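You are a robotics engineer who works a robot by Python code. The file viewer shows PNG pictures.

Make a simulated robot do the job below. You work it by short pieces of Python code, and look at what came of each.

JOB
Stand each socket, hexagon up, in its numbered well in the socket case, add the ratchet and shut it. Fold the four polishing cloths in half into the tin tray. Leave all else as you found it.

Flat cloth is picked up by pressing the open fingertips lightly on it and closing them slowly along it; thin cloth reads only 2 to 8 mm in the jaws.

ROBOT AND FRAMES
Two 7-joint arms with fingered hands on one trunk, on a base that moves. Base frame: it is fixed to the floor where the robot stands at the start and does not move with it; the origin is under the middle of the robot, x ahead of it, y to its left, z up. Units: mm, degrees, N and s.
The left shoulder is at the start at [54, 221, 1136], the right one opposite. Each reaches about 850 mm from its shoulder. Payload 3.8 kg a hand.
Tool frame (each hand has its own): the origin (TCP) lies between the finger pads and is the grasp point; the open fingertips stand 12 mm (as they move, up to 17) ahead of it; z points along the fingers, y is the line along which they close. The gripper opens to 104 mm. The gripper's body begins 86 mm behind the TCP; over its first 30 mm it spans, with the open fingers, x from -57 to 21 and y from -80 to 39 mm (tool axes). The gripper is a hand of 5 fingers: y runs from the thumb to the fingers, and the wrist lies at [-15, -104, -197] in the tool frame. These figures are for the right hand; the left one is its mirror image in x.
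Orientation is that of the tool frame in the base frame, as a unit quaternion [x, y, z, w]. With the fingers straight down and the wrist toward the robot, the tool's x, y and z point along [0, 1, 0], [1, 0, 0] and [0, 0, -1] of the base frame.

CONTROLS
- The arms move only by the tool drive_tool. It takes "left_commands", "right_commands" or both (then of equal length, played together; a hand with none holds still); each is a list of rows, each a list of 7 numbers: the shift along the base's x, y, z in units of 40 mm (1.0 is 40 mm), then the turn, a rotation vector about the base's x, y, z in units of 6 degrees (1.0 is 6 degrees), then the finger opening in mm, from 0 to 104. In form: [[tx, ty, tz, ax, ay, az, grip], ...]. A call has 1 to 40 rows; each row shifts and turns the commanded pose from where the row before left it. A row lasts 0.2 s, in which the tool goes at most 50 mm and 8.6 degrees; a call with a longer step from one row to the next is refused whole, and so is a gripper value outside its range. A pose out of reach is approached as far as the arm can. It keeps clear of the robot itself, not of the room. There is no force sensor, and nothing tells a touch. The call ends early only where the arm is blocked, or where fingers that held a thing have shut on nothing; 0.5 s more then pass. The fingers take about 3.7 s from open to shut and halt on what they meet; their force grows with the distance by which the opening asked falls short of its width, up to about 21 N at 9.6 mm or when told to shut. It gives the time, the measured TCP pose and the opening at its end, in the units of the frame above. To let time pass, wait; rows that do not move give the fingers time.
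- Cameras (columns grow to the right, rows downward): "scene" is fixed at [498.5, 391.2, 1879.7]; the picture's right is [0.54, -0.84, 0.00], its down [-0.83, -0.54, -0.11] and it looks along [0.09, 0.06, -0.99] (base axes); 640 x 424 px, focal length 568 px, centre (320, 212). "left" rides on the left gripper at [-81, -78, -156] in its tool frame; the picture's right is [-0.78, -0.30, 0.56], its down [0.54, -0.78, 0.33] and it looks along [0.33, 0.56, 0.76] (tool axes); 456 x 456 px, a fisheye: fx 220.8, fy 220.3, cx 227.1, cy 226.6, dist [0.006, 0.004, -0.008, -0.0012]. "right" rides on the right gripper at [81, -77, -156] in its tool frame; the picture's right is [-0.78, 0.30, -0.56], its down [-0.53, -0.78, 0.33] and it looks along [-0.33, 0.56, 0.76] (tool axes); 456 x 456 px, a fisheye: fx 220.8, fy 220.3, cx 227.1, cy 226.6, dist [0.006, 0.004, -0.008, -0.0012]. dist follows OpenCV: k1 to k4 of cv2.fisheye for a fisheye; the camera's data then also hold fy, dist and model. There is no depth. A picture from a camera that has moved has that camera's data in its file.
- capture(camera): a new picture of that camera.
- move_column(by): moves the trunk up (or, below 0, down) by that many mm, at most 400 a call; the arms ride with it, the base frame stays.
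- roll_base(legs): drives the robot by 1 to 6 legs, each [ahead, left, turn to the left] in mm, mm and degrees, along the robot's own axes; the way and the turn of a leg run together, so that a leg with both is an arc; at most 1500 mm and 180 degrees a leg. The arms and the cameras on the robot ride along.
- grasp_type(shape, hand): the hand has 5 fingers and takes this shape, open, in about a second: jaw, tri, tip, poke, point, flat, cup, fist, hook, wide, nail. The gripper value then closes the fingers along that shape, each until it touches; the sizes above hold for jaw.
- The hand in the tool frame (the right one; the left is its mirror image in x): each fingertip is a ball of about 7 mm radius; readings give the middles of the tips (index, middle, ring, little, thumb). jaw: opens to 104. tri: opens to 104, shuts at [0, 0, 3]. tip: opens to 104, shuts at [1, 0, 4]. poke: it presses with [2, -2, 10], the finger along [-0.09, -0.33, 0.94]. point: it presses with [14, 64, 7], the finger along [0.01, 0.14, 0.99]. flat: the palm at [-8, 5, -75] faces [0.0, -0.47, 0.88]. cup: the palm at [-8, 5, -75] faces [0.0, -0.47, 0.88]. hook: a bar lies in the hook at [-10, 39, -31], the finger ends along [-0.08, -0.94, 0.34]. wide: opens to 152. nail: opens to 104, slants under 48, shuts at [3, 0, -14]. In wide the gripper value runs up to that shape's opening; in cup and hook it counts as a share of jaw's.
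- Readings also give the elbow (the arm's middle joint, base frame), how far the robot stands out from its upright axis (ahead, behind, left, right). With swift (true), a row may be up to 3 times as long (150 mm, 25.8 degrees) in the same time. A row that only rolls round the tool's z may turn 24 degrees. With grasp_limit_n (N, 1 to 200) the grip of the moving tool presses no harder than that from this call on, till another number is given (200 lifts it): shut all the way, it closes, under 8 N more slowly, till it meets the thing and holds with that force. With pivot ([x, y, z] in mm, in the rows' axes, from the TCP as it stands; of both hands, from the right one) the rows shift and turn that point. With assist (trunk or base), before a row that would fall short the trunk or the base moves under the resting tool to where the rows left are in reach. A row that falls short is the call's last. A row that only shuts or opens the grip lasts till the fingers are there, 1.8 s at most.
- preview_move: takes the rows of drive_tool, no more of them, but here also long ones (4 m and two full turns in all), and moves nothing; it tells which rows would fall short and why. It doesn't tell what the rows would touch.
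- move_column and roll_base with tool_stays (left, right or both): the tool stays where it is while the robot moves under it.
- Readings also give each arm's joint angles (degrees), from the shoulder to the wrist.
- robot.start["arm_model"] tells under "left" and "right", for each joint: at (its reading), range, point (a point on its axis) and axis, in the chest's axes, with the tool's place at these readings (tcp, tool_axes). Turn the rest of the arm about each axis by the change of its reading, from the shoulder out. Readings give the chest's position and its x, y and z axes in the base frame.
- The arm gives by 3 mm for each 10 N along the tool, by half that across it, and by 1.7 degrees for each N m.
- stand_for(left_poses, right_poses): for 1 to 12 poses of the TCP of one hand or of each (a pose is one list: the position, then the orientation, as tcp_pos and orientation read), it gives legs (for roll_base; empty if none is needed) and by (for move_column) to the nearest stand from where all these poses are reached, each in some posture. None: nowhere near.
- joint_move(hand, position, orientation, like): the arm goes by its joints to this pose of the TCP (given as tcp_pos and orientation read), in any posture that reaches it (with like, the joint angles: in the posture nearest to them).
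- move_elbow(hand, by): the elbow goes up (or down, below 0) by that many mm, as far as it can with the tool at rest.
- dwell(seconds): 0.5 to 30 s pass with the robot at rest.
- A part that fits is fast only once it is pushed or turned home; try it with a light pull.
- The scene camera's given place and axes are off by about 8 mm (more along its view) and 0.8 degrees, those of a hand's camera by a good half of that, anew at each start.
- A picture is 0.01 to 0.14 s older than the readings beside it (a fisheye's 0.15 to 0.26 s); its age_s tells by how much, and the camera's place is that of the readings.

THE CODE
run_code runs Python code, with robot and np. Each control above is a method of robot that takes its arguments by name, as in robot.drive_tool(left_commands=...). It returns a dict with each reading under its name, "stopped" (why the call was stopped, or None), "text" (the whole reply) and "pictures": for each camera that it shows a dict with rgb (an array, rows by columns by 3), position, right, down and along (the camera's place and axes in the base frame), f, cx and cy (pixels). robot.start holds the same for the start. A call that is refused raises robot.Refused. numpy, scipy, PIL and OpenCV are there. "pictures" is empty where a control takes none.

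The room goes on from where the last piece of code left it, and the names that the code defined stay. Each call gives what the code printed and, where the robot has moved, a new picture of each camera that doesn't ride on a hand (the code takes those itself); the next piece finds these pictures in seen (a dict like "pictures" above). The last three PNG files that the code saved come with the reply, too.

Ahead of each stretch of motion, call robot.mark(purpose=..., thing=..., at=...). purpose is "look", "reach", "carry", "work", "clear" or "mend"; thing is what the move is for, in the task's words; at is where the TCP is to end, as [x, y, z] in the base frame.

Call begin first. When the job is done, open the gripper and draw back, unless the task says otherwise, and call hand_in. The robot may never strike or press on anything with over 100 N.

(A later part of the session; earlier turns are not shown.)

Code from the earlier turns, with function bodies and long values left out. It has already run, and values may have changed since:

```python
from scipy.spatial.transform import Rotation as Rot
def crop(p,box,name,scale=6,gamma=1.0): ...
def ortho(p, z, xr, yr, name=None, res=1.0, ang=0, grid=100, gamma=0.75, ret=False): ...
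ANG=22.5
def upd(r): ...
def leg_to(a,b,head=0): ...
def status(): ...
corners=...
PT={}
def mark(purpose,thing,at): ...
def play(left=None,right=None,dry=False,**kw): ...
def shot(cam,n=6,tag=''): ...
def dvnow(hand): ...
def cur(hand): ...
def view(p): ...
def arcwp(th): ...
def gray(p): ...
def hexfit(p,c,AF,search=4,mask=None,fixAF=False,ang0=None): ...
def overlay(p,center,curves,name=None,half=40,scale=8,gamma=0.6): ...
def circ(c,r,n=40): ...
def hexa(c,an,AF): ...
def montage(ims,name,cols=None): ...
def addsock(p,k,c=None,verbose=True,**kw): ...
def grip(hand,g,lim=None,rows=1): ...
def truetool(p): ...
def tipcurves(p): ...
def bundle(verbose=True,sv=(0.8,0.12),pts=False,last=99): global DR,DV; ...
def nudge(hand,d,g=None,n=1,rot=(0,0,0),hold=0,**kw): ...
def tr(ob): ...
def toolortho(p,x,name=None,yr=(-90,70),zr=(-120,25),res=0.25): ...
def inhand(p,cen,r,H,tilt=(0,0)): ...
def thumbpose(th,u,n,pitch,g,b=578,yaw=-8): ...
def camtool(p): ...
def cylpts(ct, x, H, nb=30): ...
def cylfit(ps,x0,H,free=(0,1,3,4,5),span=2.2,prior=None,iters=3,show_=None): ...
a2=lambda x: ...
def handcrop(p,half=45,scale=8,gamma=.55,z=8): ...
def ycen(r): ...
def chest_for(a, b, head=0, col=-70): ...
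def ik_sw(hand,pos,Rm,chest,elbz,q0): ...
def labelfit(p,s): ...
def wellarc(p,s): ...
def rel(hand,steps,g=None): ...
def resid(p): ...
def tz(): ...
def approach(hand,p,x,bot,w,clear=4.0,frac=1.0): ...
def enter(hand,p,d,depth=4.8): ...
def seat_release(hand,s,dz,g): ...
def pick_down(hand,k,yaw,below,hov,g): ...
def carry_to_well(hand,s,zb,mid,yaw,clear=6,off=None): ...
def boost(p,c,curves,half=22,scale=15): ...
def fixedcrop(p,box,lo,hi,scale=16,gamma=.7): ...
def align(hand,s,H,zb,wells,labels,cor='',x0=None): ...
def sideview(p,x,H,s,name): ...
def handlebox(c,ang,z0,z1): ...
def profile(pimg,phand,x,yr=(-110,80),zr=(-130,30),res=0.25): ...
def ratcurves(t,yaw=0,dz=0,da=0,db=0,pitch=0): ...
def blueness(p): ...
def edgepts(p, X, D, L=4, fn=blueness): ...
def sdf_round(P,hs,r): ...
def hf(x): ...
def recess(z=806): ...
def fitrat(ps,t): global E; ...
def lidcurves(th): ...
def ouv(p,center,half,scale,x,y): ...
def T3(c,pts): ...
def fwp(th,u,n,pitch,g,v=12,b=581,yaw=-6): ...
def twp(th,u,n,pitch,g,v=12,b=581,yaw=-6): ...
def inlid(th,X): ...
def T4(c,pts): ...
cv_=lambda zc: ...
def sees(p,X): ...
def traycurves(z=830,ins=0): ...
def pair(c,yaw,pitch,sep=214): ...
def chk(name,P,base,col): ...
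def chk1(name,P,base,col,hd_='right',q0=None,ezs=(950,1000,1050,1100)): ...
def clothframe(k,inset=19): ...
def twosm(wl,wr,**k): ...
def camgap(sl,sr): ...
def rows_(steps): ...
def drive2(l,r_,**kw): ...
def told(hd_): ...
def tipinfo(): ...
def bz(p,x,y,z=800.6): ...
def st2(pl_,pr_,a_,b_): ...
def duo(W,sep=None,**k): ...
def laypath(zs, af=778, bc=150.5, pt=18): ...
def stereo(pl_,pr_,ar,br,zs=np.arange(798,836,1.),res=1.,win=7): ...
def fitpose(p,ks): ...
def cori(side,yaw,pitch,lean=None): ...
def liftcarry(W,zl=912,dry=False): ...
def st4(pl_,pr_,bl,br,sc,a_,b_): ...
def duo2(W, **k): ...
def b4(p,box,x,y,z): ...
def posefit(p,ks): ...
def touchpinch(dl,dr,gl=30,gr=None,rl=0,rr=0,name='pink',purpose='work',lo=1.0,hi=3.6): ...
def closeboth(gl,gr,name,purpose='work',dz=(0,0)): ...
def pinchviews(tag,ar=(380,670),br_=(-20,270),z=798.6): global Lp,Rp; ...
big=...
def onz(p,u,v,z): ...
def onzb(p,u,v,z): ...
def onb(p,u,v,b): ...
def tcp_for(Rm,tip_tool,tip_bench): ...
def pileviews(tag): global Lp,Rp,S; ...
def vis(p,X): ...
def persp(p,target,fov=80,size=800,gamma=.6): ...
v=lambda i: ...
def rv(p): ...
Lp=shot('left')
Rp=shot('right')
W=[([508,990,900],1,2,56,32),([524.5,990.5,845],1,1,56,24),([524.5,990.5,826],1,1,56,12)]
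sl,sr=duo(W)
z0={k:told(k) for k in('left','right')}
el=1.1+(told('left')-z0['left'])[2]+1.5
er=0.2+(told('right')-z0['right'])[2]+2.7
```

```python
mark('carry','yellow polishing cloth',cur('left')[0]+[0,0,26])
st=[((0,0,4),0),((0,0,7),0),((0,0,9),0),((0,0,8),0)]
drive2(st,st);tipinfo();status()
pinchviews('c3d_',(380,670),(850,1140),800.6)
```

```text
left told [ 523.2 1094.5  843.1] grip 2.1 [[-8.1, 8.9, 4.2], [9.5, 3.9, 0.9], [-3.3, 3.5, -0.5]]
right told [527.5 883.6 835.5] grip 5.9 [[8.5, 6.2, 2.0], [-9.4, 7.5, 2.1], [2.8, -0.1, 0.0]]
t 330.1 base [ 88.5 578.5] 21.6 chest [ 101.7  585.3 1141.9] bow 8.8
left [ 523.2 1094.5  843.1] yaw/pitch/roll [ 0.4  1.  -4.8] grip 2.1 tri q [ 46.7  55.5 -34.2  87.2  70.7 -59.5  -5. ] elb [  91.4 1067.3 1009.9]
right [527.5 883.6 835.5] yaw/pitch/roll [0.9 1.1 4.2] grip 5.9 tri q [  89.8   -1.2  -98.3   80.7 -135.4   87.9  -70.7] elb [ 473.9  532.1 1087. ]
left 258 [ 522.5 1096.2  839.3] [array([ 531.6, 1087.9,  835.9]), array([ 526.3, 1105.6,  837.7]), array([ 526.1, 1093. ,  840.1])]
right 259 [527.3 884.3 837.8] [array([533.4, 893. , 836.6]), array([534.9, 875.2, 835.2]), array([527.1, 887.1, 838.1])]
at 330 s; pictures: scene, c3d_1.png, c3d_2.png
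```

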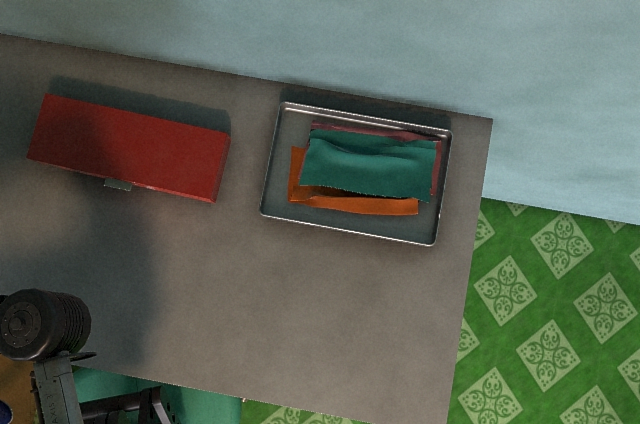

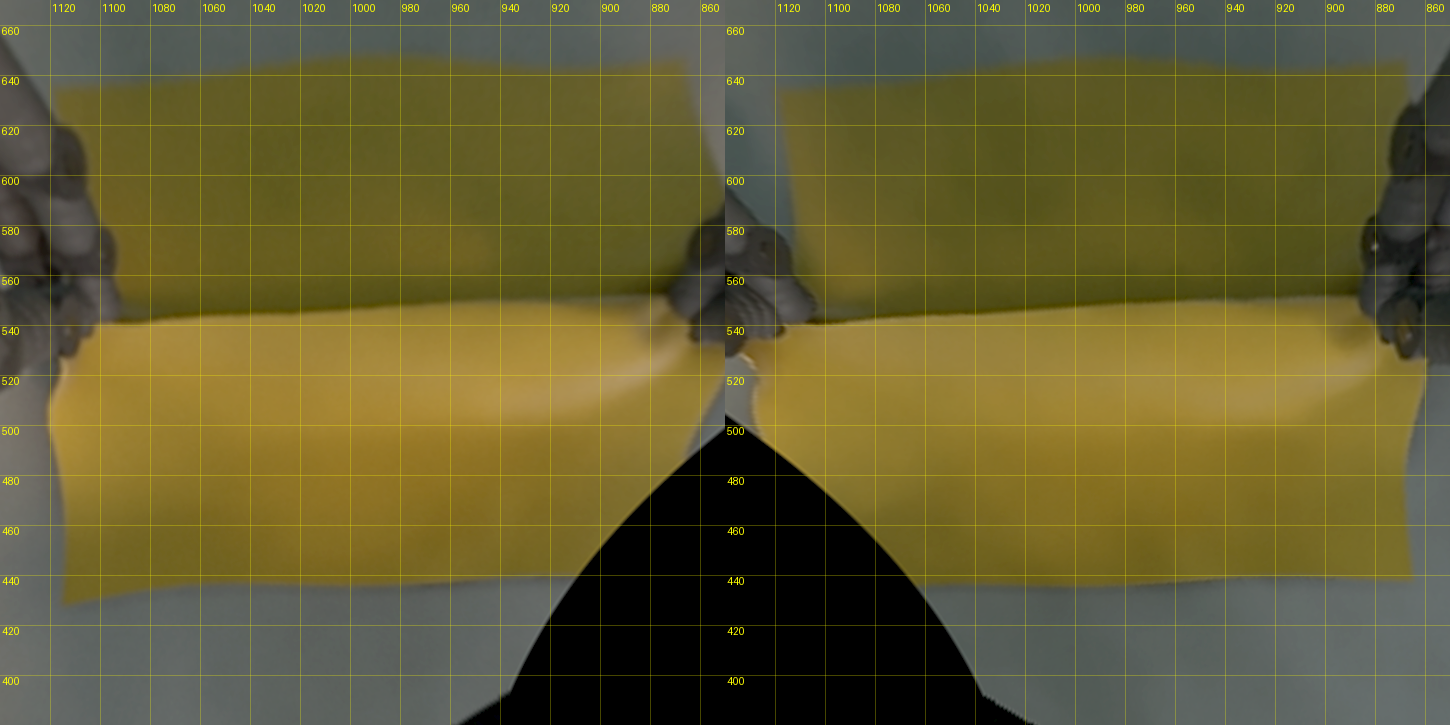

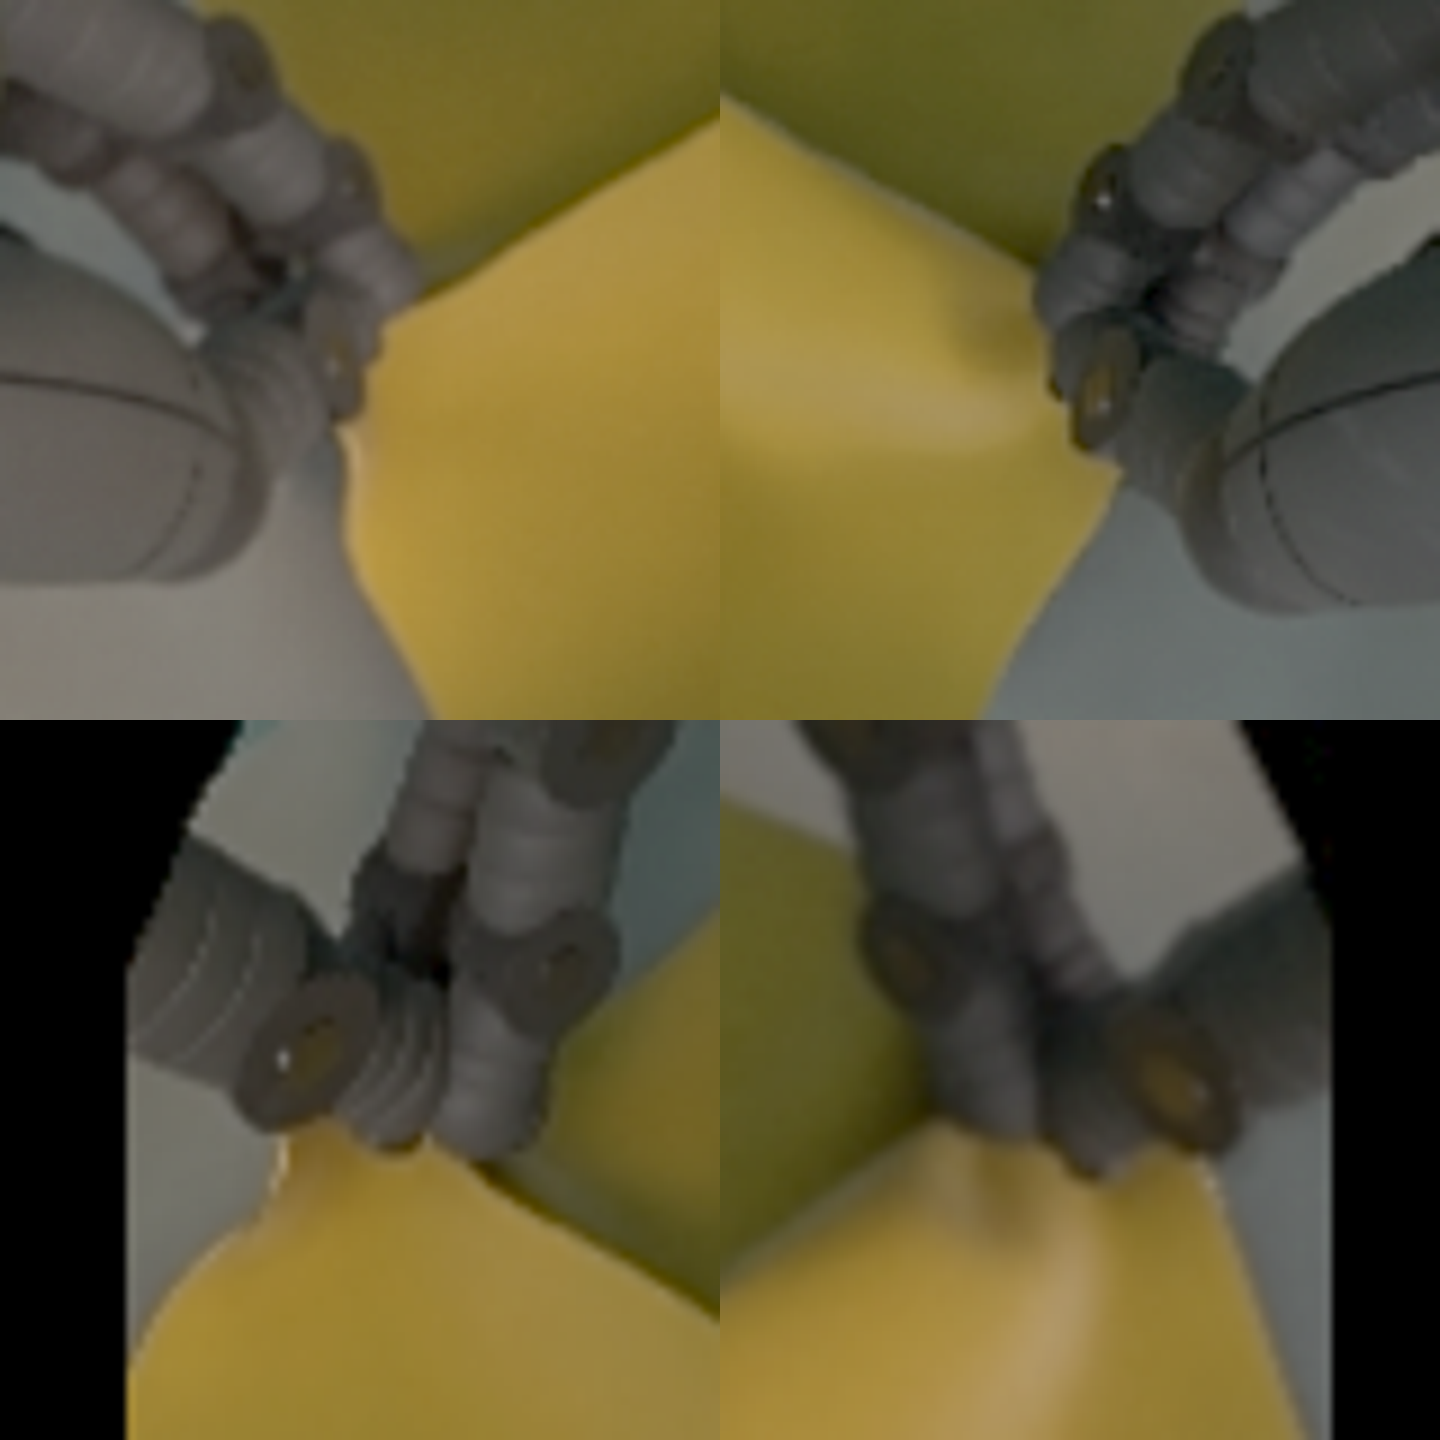

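```python
pl,_=cur('left');pr,_=cur('right');SEP=float(np.linalg.norm(pl-pr))-1;print(SEP)
c=(pl+pr)/2
hd=21.6;cc=np.array([88.5+510*np.cos(np.radians(hd)),578.5+510*np.sin(np.radians(hd)),982])
W=[([c[0],c[1],885],1.3,1.5,0,16),([c[0]+3,c[1]-12,945],3,3,0,20),([c[0]+22,c[1]-100,976],11,5,0,28),(cc,hd,6,0,28)]
sl,sr=duo(W);print(camgap(sl,sr),[round(float(np.linalg.norm(a_[0]-b_[0]))) for a_,b_ in zip(sl,sr)])
mark('carry','yellow polishing cloth',sl[-1][0])
if play(sl,sr,dry=True):
    play(sl,sr);status();tipinfo()
    Lp=shot('left');Rp=shot('right');S=shot('scene')
    montage([big(Lp),big(Rp)],'c3e_1.png')
```

```text
210.93821049610904
[72. 72. 72. 71. 71. 71. 70. 67. 65. 64. 65. 66. 67. 69. 71. 71.] [212, 211, 211, 211, 210, 210, 210, 207, 205, 205, 206, 206, 207, 209, 210, 211]
16 rows: ['every row is in reach']
["left joints allow a turn about the tool's z of: [220.0, -110.0]", "right joints allow a turn about the tool's z of: [300.0, -40.0]"]
t 334.7 base [ 88.5 578.5] 21.6 chest [ 101.7  585.2 1142. ] bow 8.8
left [524.8 863.8 984.4] yaw/pitch/roll [20.6  6.2 -4.3] grip 1.3 tri q [ 62.9  40.8 -46.2 124.1  38.  -94.9  58.2] elb [ 180.6 1042.2 1015. ]
right [601.5 667.9 979.9] yaw/pitch/roll [22.1  6.2  4.3] grip 4.8 tri q [ 102.4   53.4  -88.9  124.5 -126.3   75.5 -103. ] elb [ 483.3  265.2 1148.9]
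left told [524.8 863.8 984.4] grip 1.3 [[-10.4, 9.2, 4.4], [8.5, 2.1, 1.5], [-2.7, 5.7, -2.5]]
right told [601.5 667.9 979.9] grip 4.8 [[7.7, 6.6, 3.1], [-7.3, 5.5, 1.7], [2.5, 0.1, 0.3]]
at 335 s; pictures: scene, c3e_1.png
```

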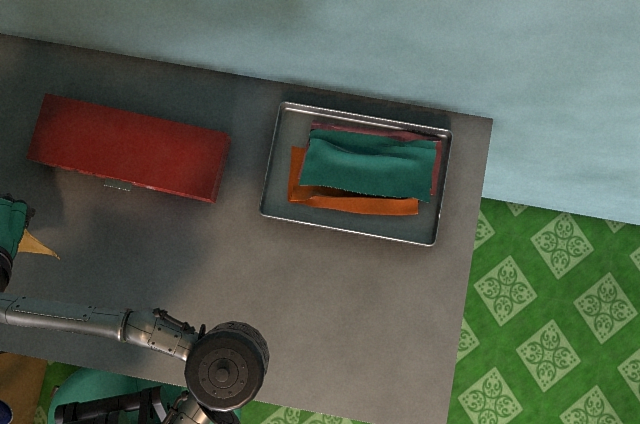

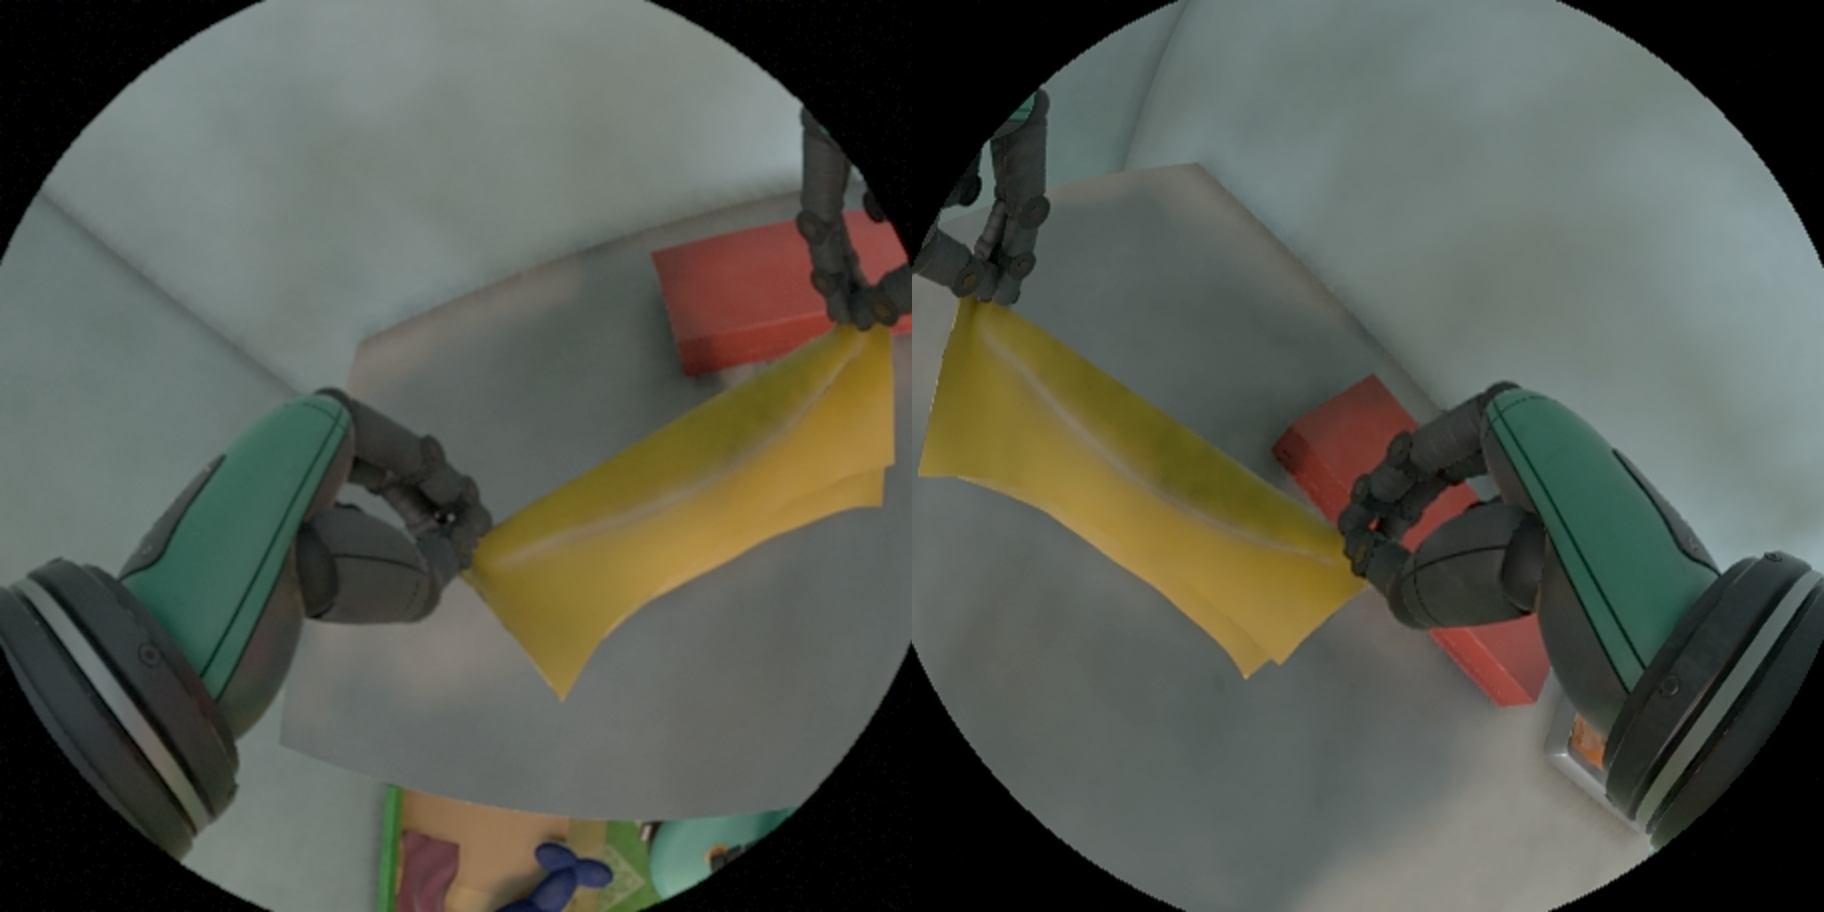

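```python
for nm,a_,b_,hd_ in(('near right',(893,464),(368,664),'right'),('far right',(882,506),(334,679),'right'),('near left',(563,700),(6,474),'left')):
    X,e=st2(Lp,Rp,a_,b_);d=X-cur(hd_)[0];Rz=Rot.from_euler('z',-21.6,degrees=True).as_matrix();print(nm,X,e,np.round(Rz@d,1))
leg=leg_to(104,205,0);print(leg)
mark('carry','yellow polishing cloth',[614,310,982])
r=upd(robot.roll_base(legs=[leg]));print(r.get('stopped'));status();tipinfo()
Lp=shot('left');Rp=shot('right');S=shot('scene')
montage([big(Lp),big(Rp)],'c3f_1.png');crop(S,(190,200,410,350),'c3f_2.png',6,gamma=.7)
```

```text
near right [565.6 638.6 885.6] [0.2, 0.2] [-43.2 -15.3 -96.7]
far right [551.7 640.8 854.3] [0.6, 0.6] [ -55.2   -8.2 -128.1]
near left [462.1 846.6 900.1] [0.2, 0.2] [-66.8   6.4 -82.8]
[-55.08554073272089, -371.95037131175405, -21.6]
None
t 338.2 base [100.6 203.2] 0.7 chest [ 118.4  207.7 1142.2] bow 8.8
left [613.5 313.8 984.9] yaw/pitch/roll [-0.8  6.4 -4.3] grip 1.3 tri q [ 62.9  40.8 -46.2 124.1  38.  -95.   58.3] elb [ 357.7  604.9 1014.9]
right [614.2 103.6 979.8] yaw/pitch/roll [0.9 6.1 4.3] grip 4.6 tri q [ 102.4   53.4  -88.9  124.5 -126.3   75.5 -103. ] elb [ 357.8 -228.5 1149. ]
left told [613.5 313.8 984.9] grip 1.3 [[-10.4, 9.2, 4.4], [8.5, 2.1, 1.5], [-2.7, 5.7, -2.5]]
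right told [614.2 103.6 979.8] grip 4.6 [[7.7, 6.6, 3.1], [-7.3, 5.5, 1.7], [2.5, 0.1, 0.3]]
at 340 s; pictures: scene, c3f_1.png, c3f_2.png
```

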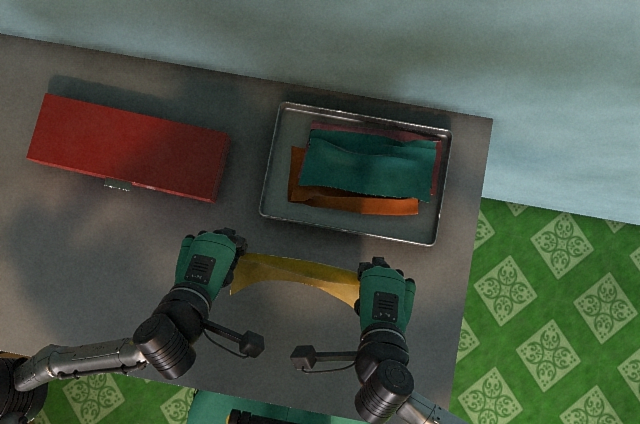

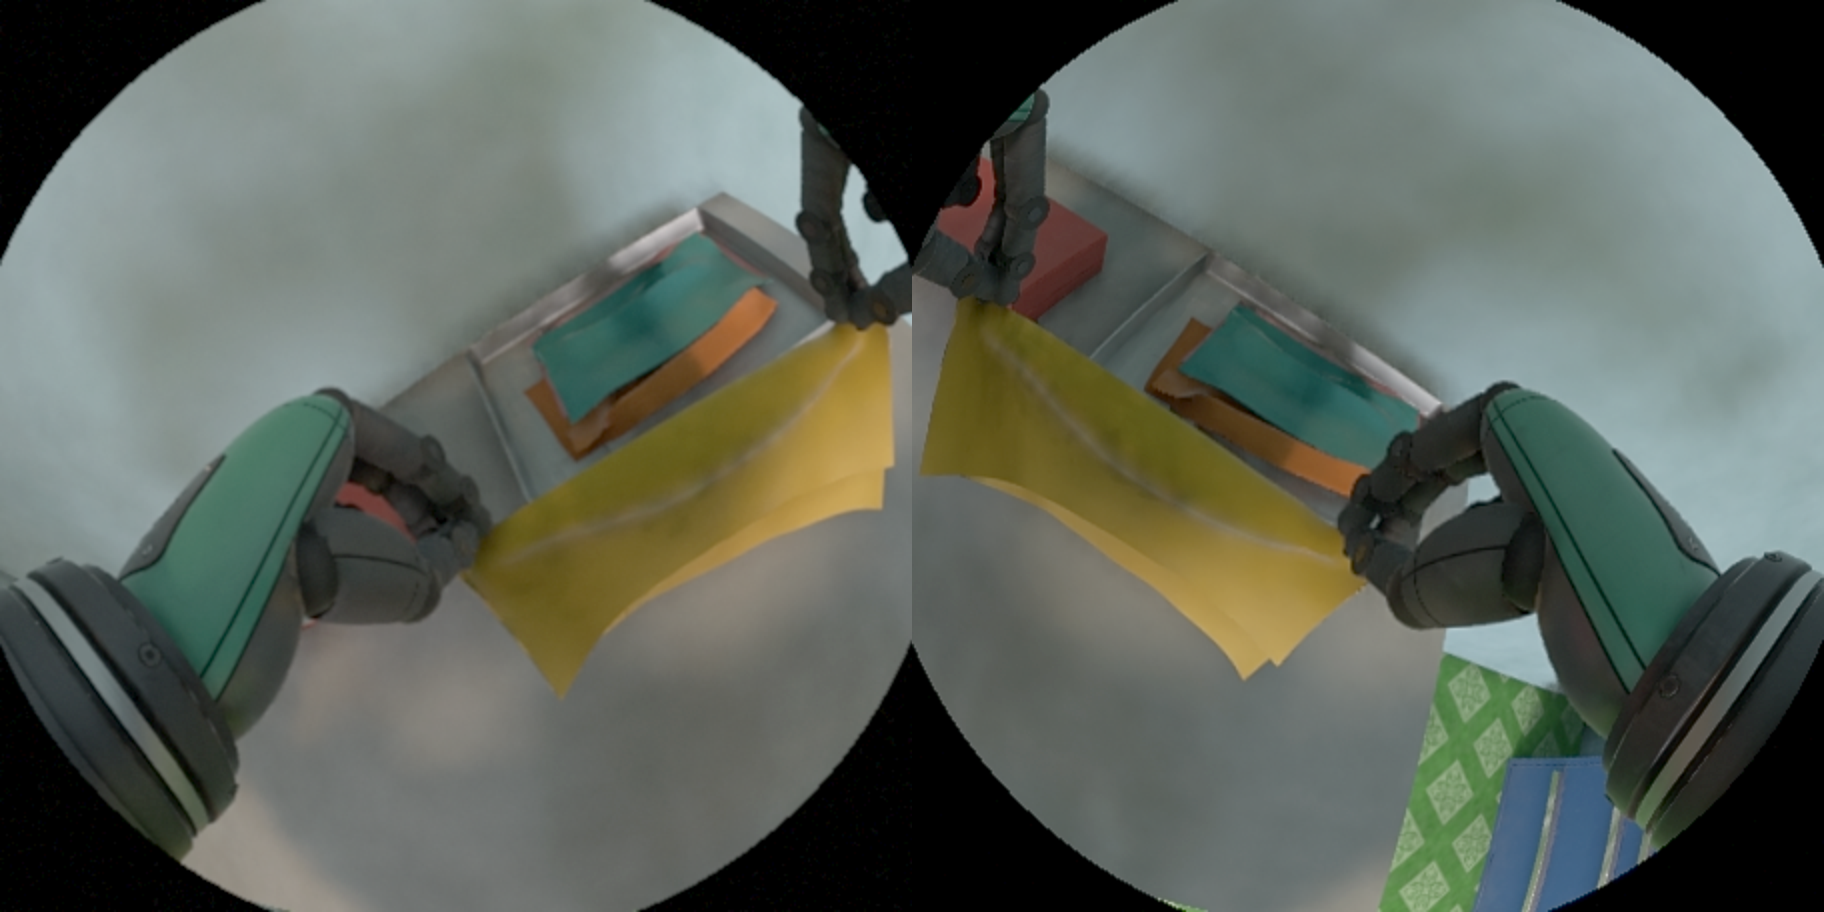

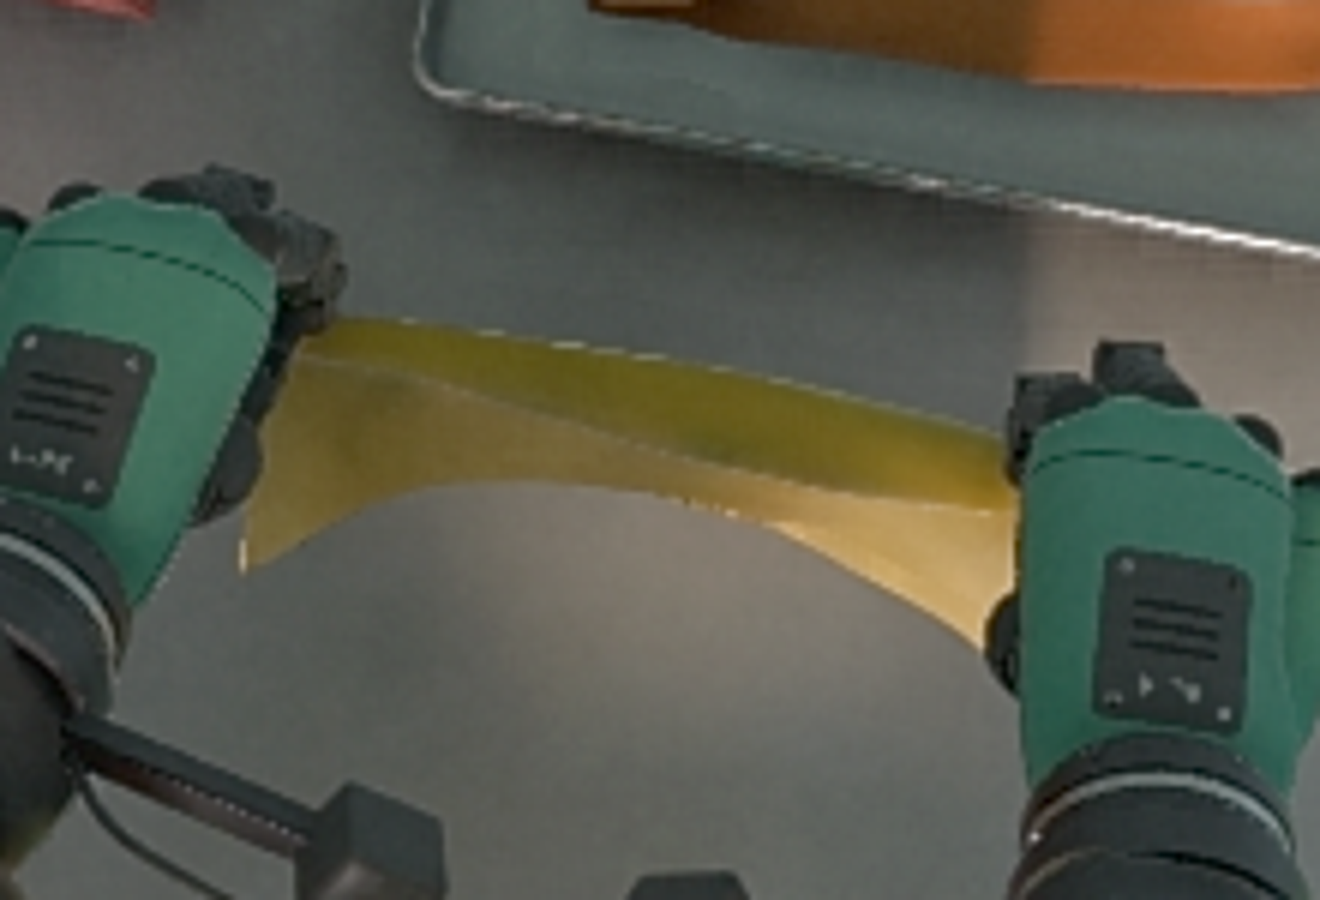

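```python
pl,_=cur('left');pr,_=cur('right');print(pl,pr,np.linalg.norm(pl-pr));SEP=210.0
W=[([645,170,950],0,6,0,24),([690,152,917],0,6,0,22),([735,150,907],0,6,0,20),([774,150,905],0,6,0,16)]
sl,sr=duo(W);print(camgap(sl,sr).min())
mark('carry','yellow polishing cloth',sl[-1][0])
if play(sl,sr,dry=True):
    play(sl,sr);status();tipinfo()
    Lp=shot('left');Rp=shot('right');S=shot('scene')
    montage([big(Lp),big(Rp)],'c3g_1.png');crop(S,(240,110,470,290),'c3g_2.png',6,gamma=.7)
```

```text
[615.6 314.4 983.4] [613.3 104.9 982.3] 209.52663576959966
70.0
12 rows: ['every row is in reach']
["left joints allow a turn about the tool's z of: [90.0, -80.0]", "right joints allow a turn about the tool's z of: [100.0, -30.0]"]
t 343.6 base [100.6 203.4] 0.7 chest [ 118.6  208.5 1142.6] bow 8.8
left [772.2 255.4 906.2] yaw/pitch/roll [-1.   6.  -4.5] grip 1.3 tri q [ 69.8  19.2 -55.5  79.9  29.3 -73.1  48.2] elb [ 412.3  504.6 1014.1]
right [775.3  43.7 902.7] yaw/pitch/roll [0.5 5.9 3.9] grip 4.6 tri q [  93.9   42.9  -91.3   85.8 -125.1   53.6 -123.6] elb [ 393.1 -187.6 1115.9]
left told [772.2 255.4 906.2] grip 1.3 [[-10.4, 9.2, 4.4], [8.5, 2.1, 1.5], [-2.7, 5.7, -2.5]]
right told [775.3  43.7 902.7] grip 4.6 [[7.7, 6.6, 3.1], [-7.3, 5.5, 1.7], [2.5, 0.1, 0.3]]
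at 344 s; pictures: scene, c3g_1.png, c3g_2.png
```

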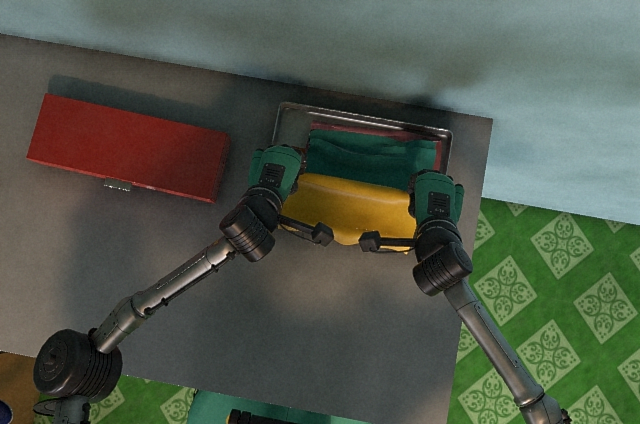

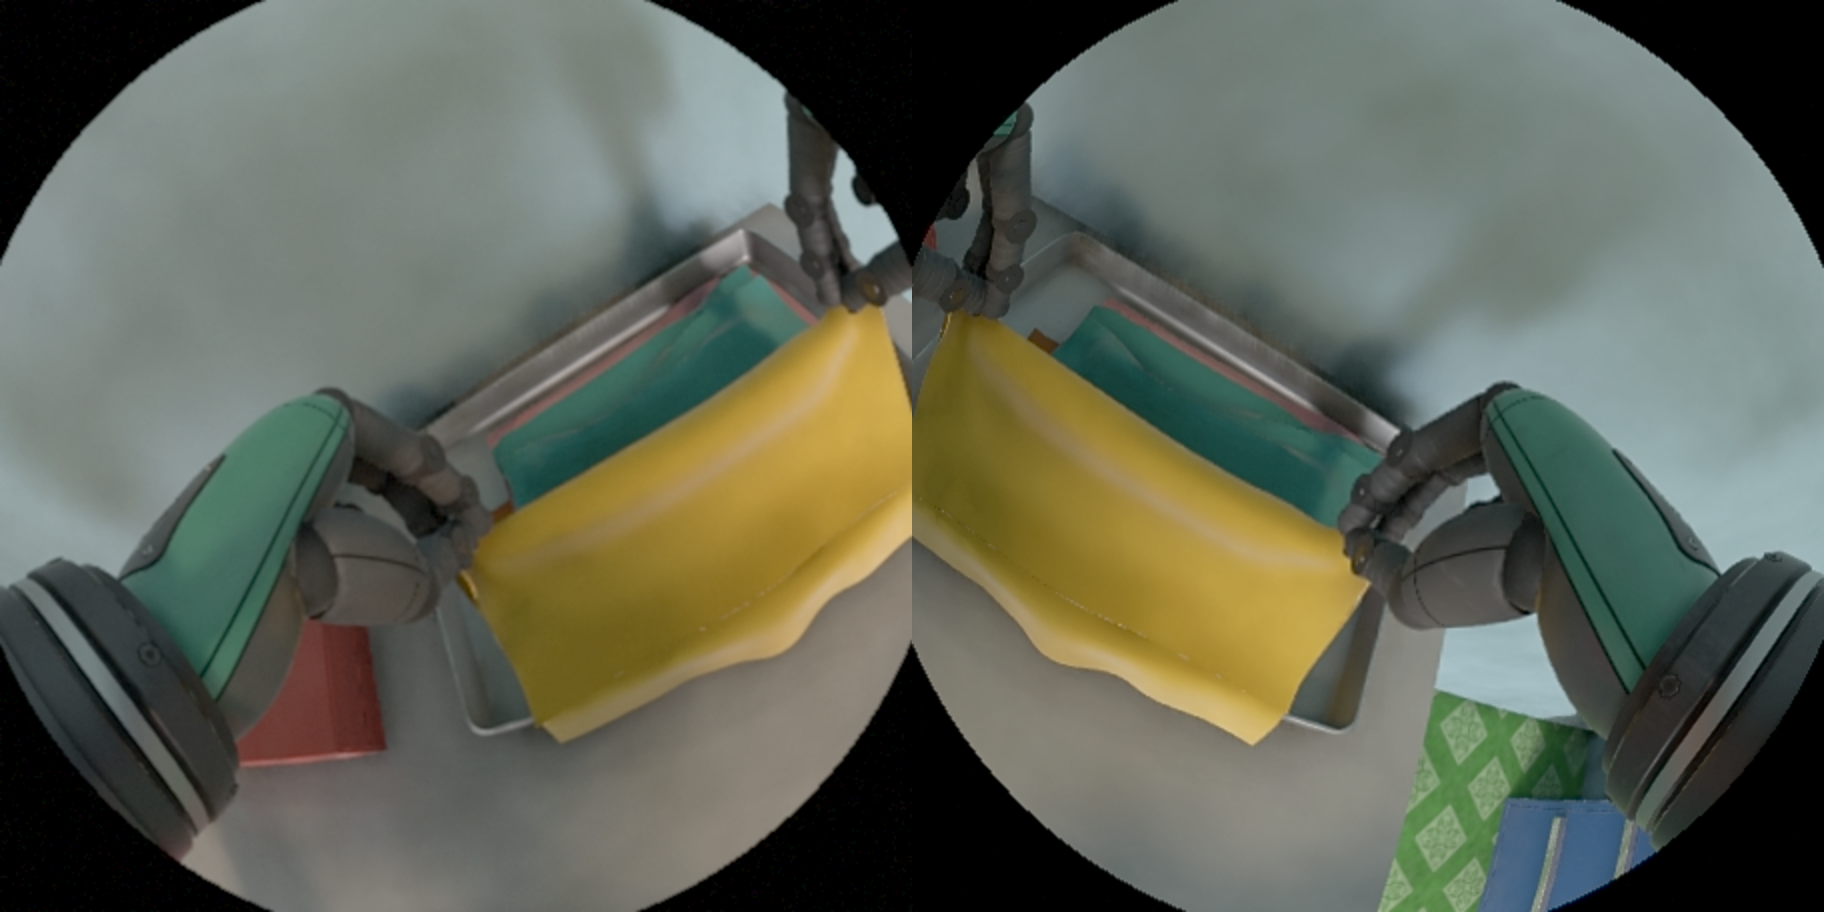

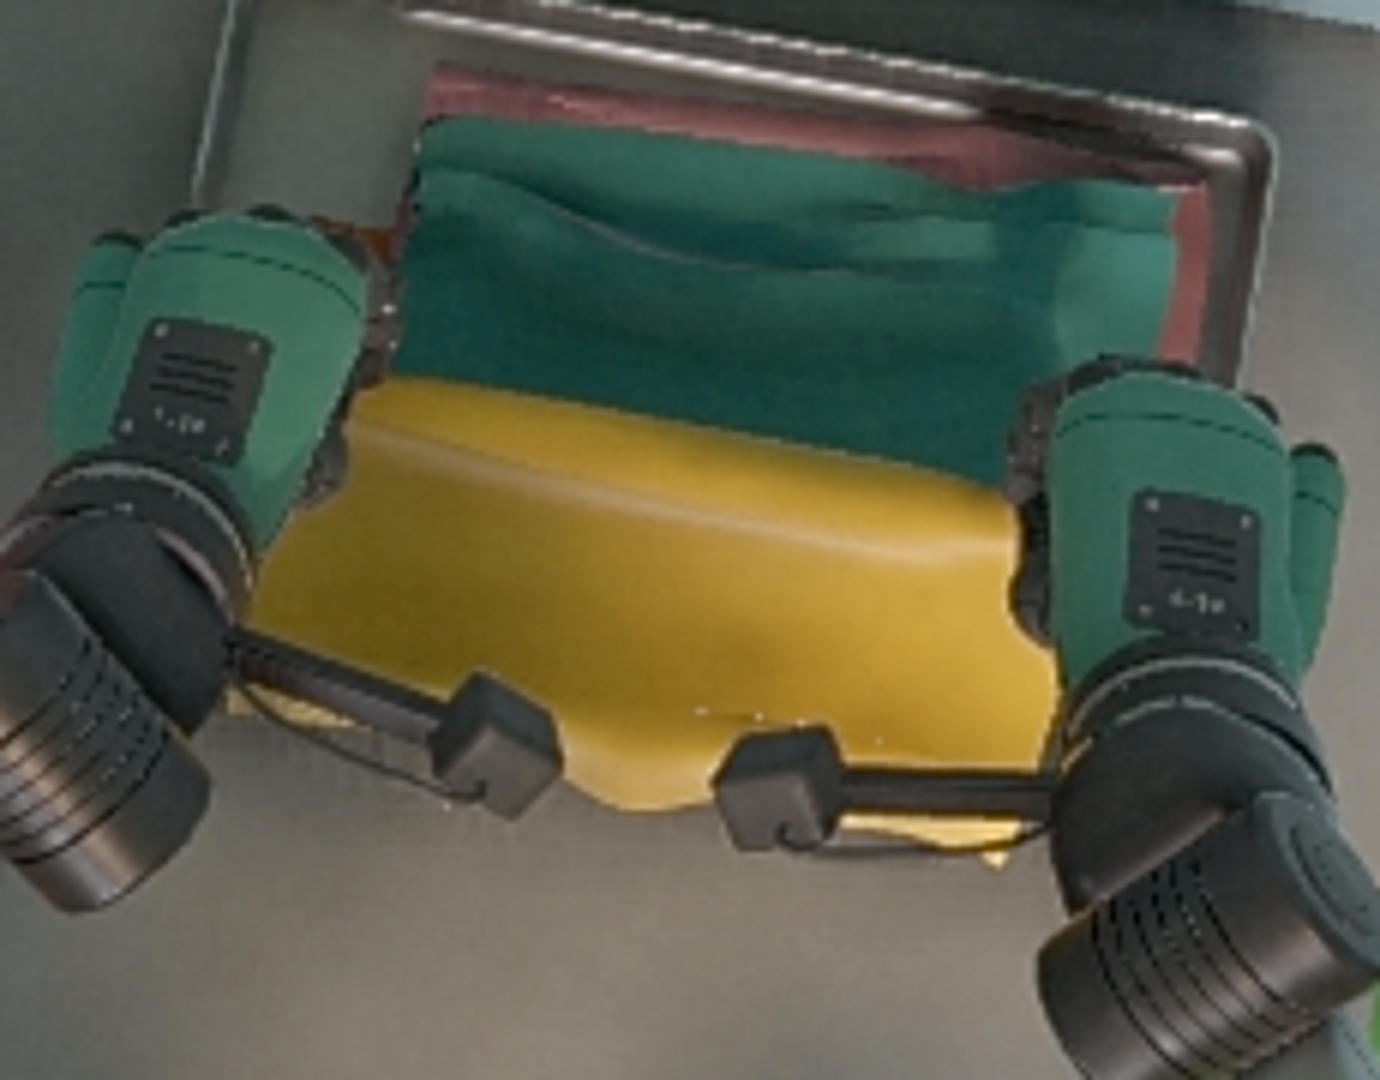

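```python
W=[([800,150,898],0,6,0,14),([820,150,882],0,6,0,14),([838,150,866],0,6,0,12)]
sl,sr=duo(W);print(camgap(sl,sr).min())
mark('work','yellow polishing cloth',sl[-1][0])
def layviews(tag):
    global Lp,Rp,S
    Lp=shot('left');Rp=shot('right');S=shot('scene')
    montage([big(Lp),big(Rp)],tag+'1.png')
    montage([ortho(view(p),815,(690,930),(-10,320),None,res=.4,ang=ANG,grid=20,gamma=.6) for p in(Lp,Rp)],tag+'2.png',cols=1)
if play(sl,sr,dry=True):
    play(sl,sr);status();tipinfo();layviews('c3h_')
```

```text
70.0
8 rows: ['every row is in reach']
["left joints allow a turn about the tool's z of: [50.0, -40.0]", "right joints allow a turn about the tool's z of: [60.0, -20.0]"]
t 346.8 base [100.6 203.4] 0.7 chest [ 118.6  208.5 1142.6] bow 8.8
left [836.7 253.2 869.2] yaw/pitch/roll [-0.6  5.9 -4.9] grip 1.3 tri q [ 74.1   8.5 -55.4  53.3  30.  -59.7  40.3] elb [ 429.   450.3 1029.9]
right [837.1  42.8 861.7] yaw/pitch/roll [0.1 6.1 4.1] grip 4.6 tri q [  90.1   30.8  -91.2   62.5 -121.    45.1 -133.1] elb [ 422.6 -135.  1096. ]
left told [836.7 253.2 869.2] grip 1.3 [[-10.4, 9.2, 4.4], [8.5, 2.1, 1.5], [-2.7, 5.7, -2.5]]
right told [837.1  42.8 861.7] grip 4.6 [[7.7, 6.6, 3.1], [-7.3, 5.5, 1.7], [2.5, 0.1, 0.3]]
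at 347 s; pictures: scene, c3h_1.png, c3h_2.png
```

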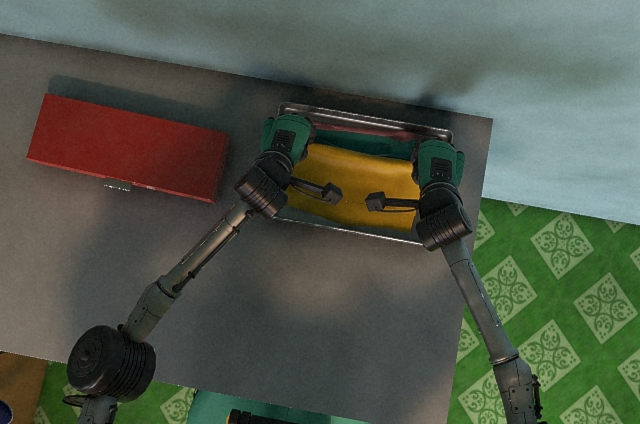

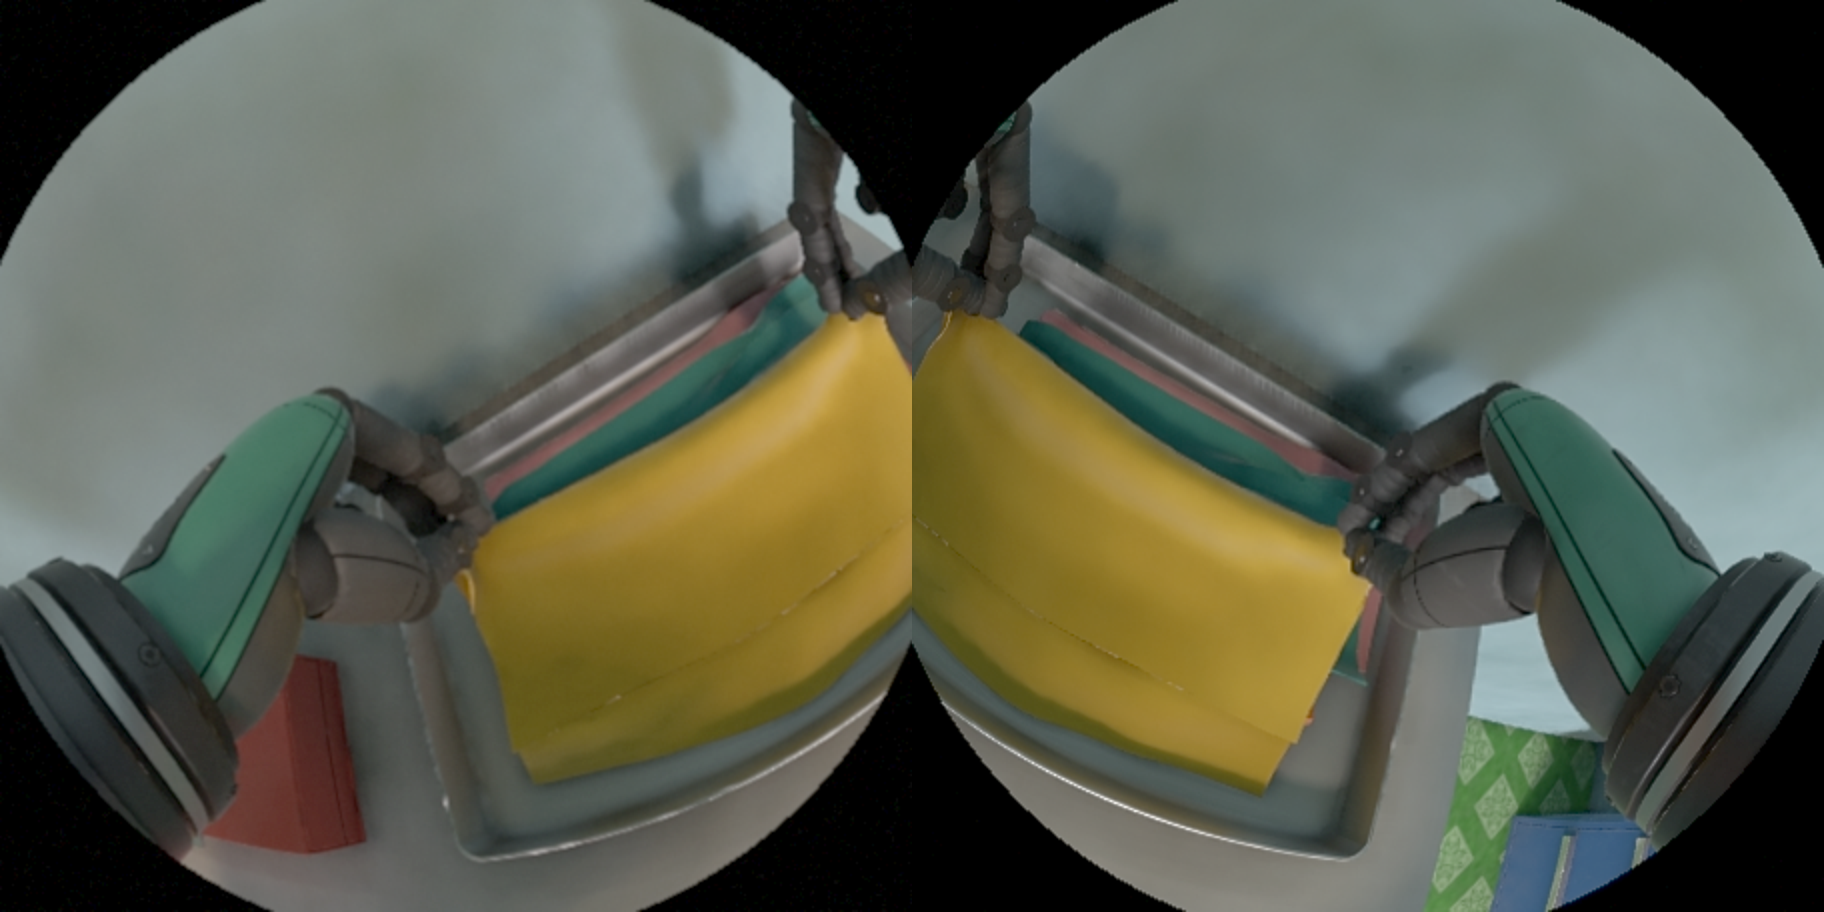

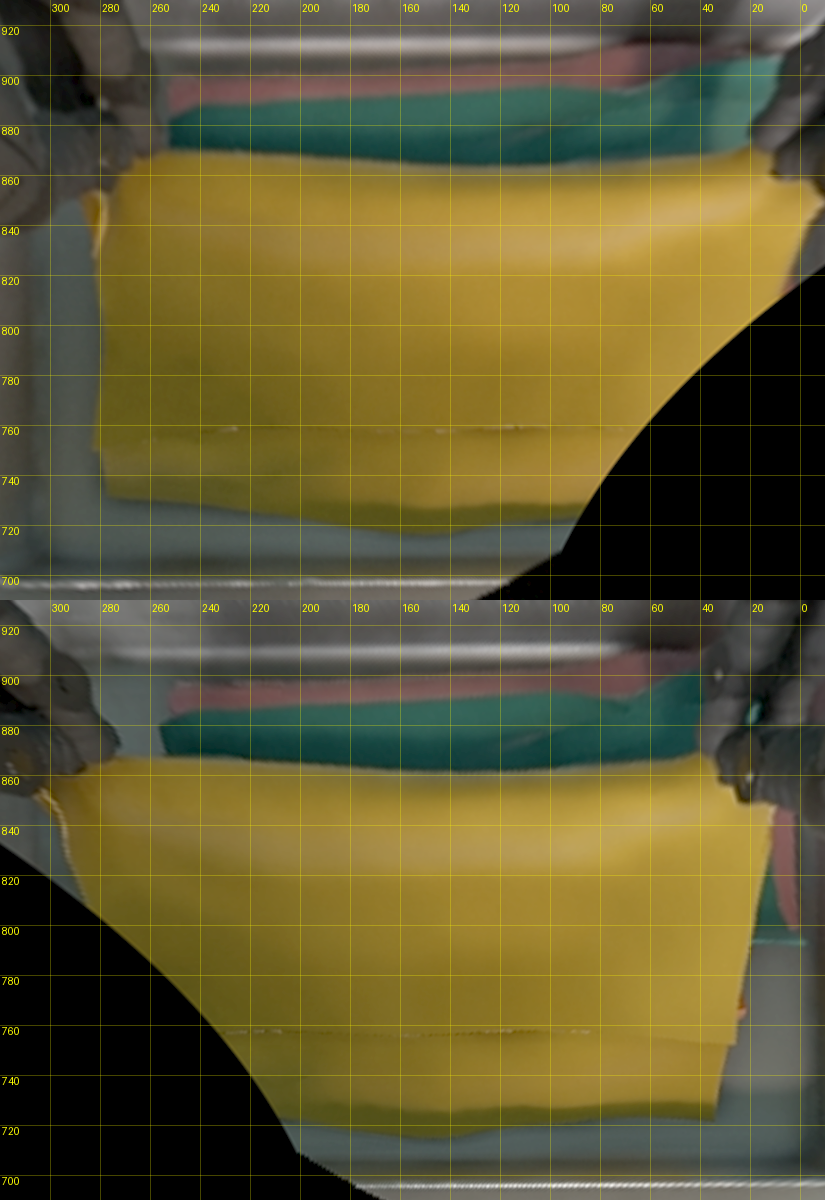

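```python
W=[([805,150,890],0,6,0,18),([768,150,914],0,6,0,18),([742,150,924],0,6,0,14)]
sl,sr=duo(W);print(camgap(sl,sr).min())
mark('mend','yellow polishing cloth',sl[-1][0])
if play(sl,sr,dry=True):
    play(sl,sr);status();tipinfo();layviews('c3i_');crop(S,(240,110,470,290),'c3i_3.png',6,gamma=.7)
```

```text
70.0
9 rows: ['every row is in reach']
["left joints allow a turn about the tool's z of: [110.0, -90.0]", "right joints allow a turn about the tool's z of: [120.0, -30.0]"]
t 349.1 base [100.6 203.4] 0.7 chest [ 118.8  208.4 1141.8] bow 8.8
left [741.1 253.3 926.8] yaw/pitch/roll [-0.7  5.9 -4.7] grip 1.3 tri q [ 68.9  22.  -54.5  89.3  29.7 -79.3  51.2] elb [ 407.5  518.5 1012.1]
right [740.8  43.  919.2] yaw/pitch/roll [0.5 5.7 4.2] grip 4.6 tri q [  96.3   48.5  -92.    96.  -125.6   57.1 -119.7] elb [ 376.2 -210.1 1125.9]
left told [741.1 253.3 926.8] grip 1.3 [[-10.4, 9.2, 4.4], [8.5, 2.1, 1.5], [-2.7, 5.7, -2.5]]
right told [740.8  43.  919.2] grip 4.6 [[7.7, 6.6, 3.1], [-7.3, 5.5, 1.7], [2.5, 0.1, 0.3]]
at 350 s; pictures: scene, c3i_1.png, c3i_2.png, c3i_3.png
```

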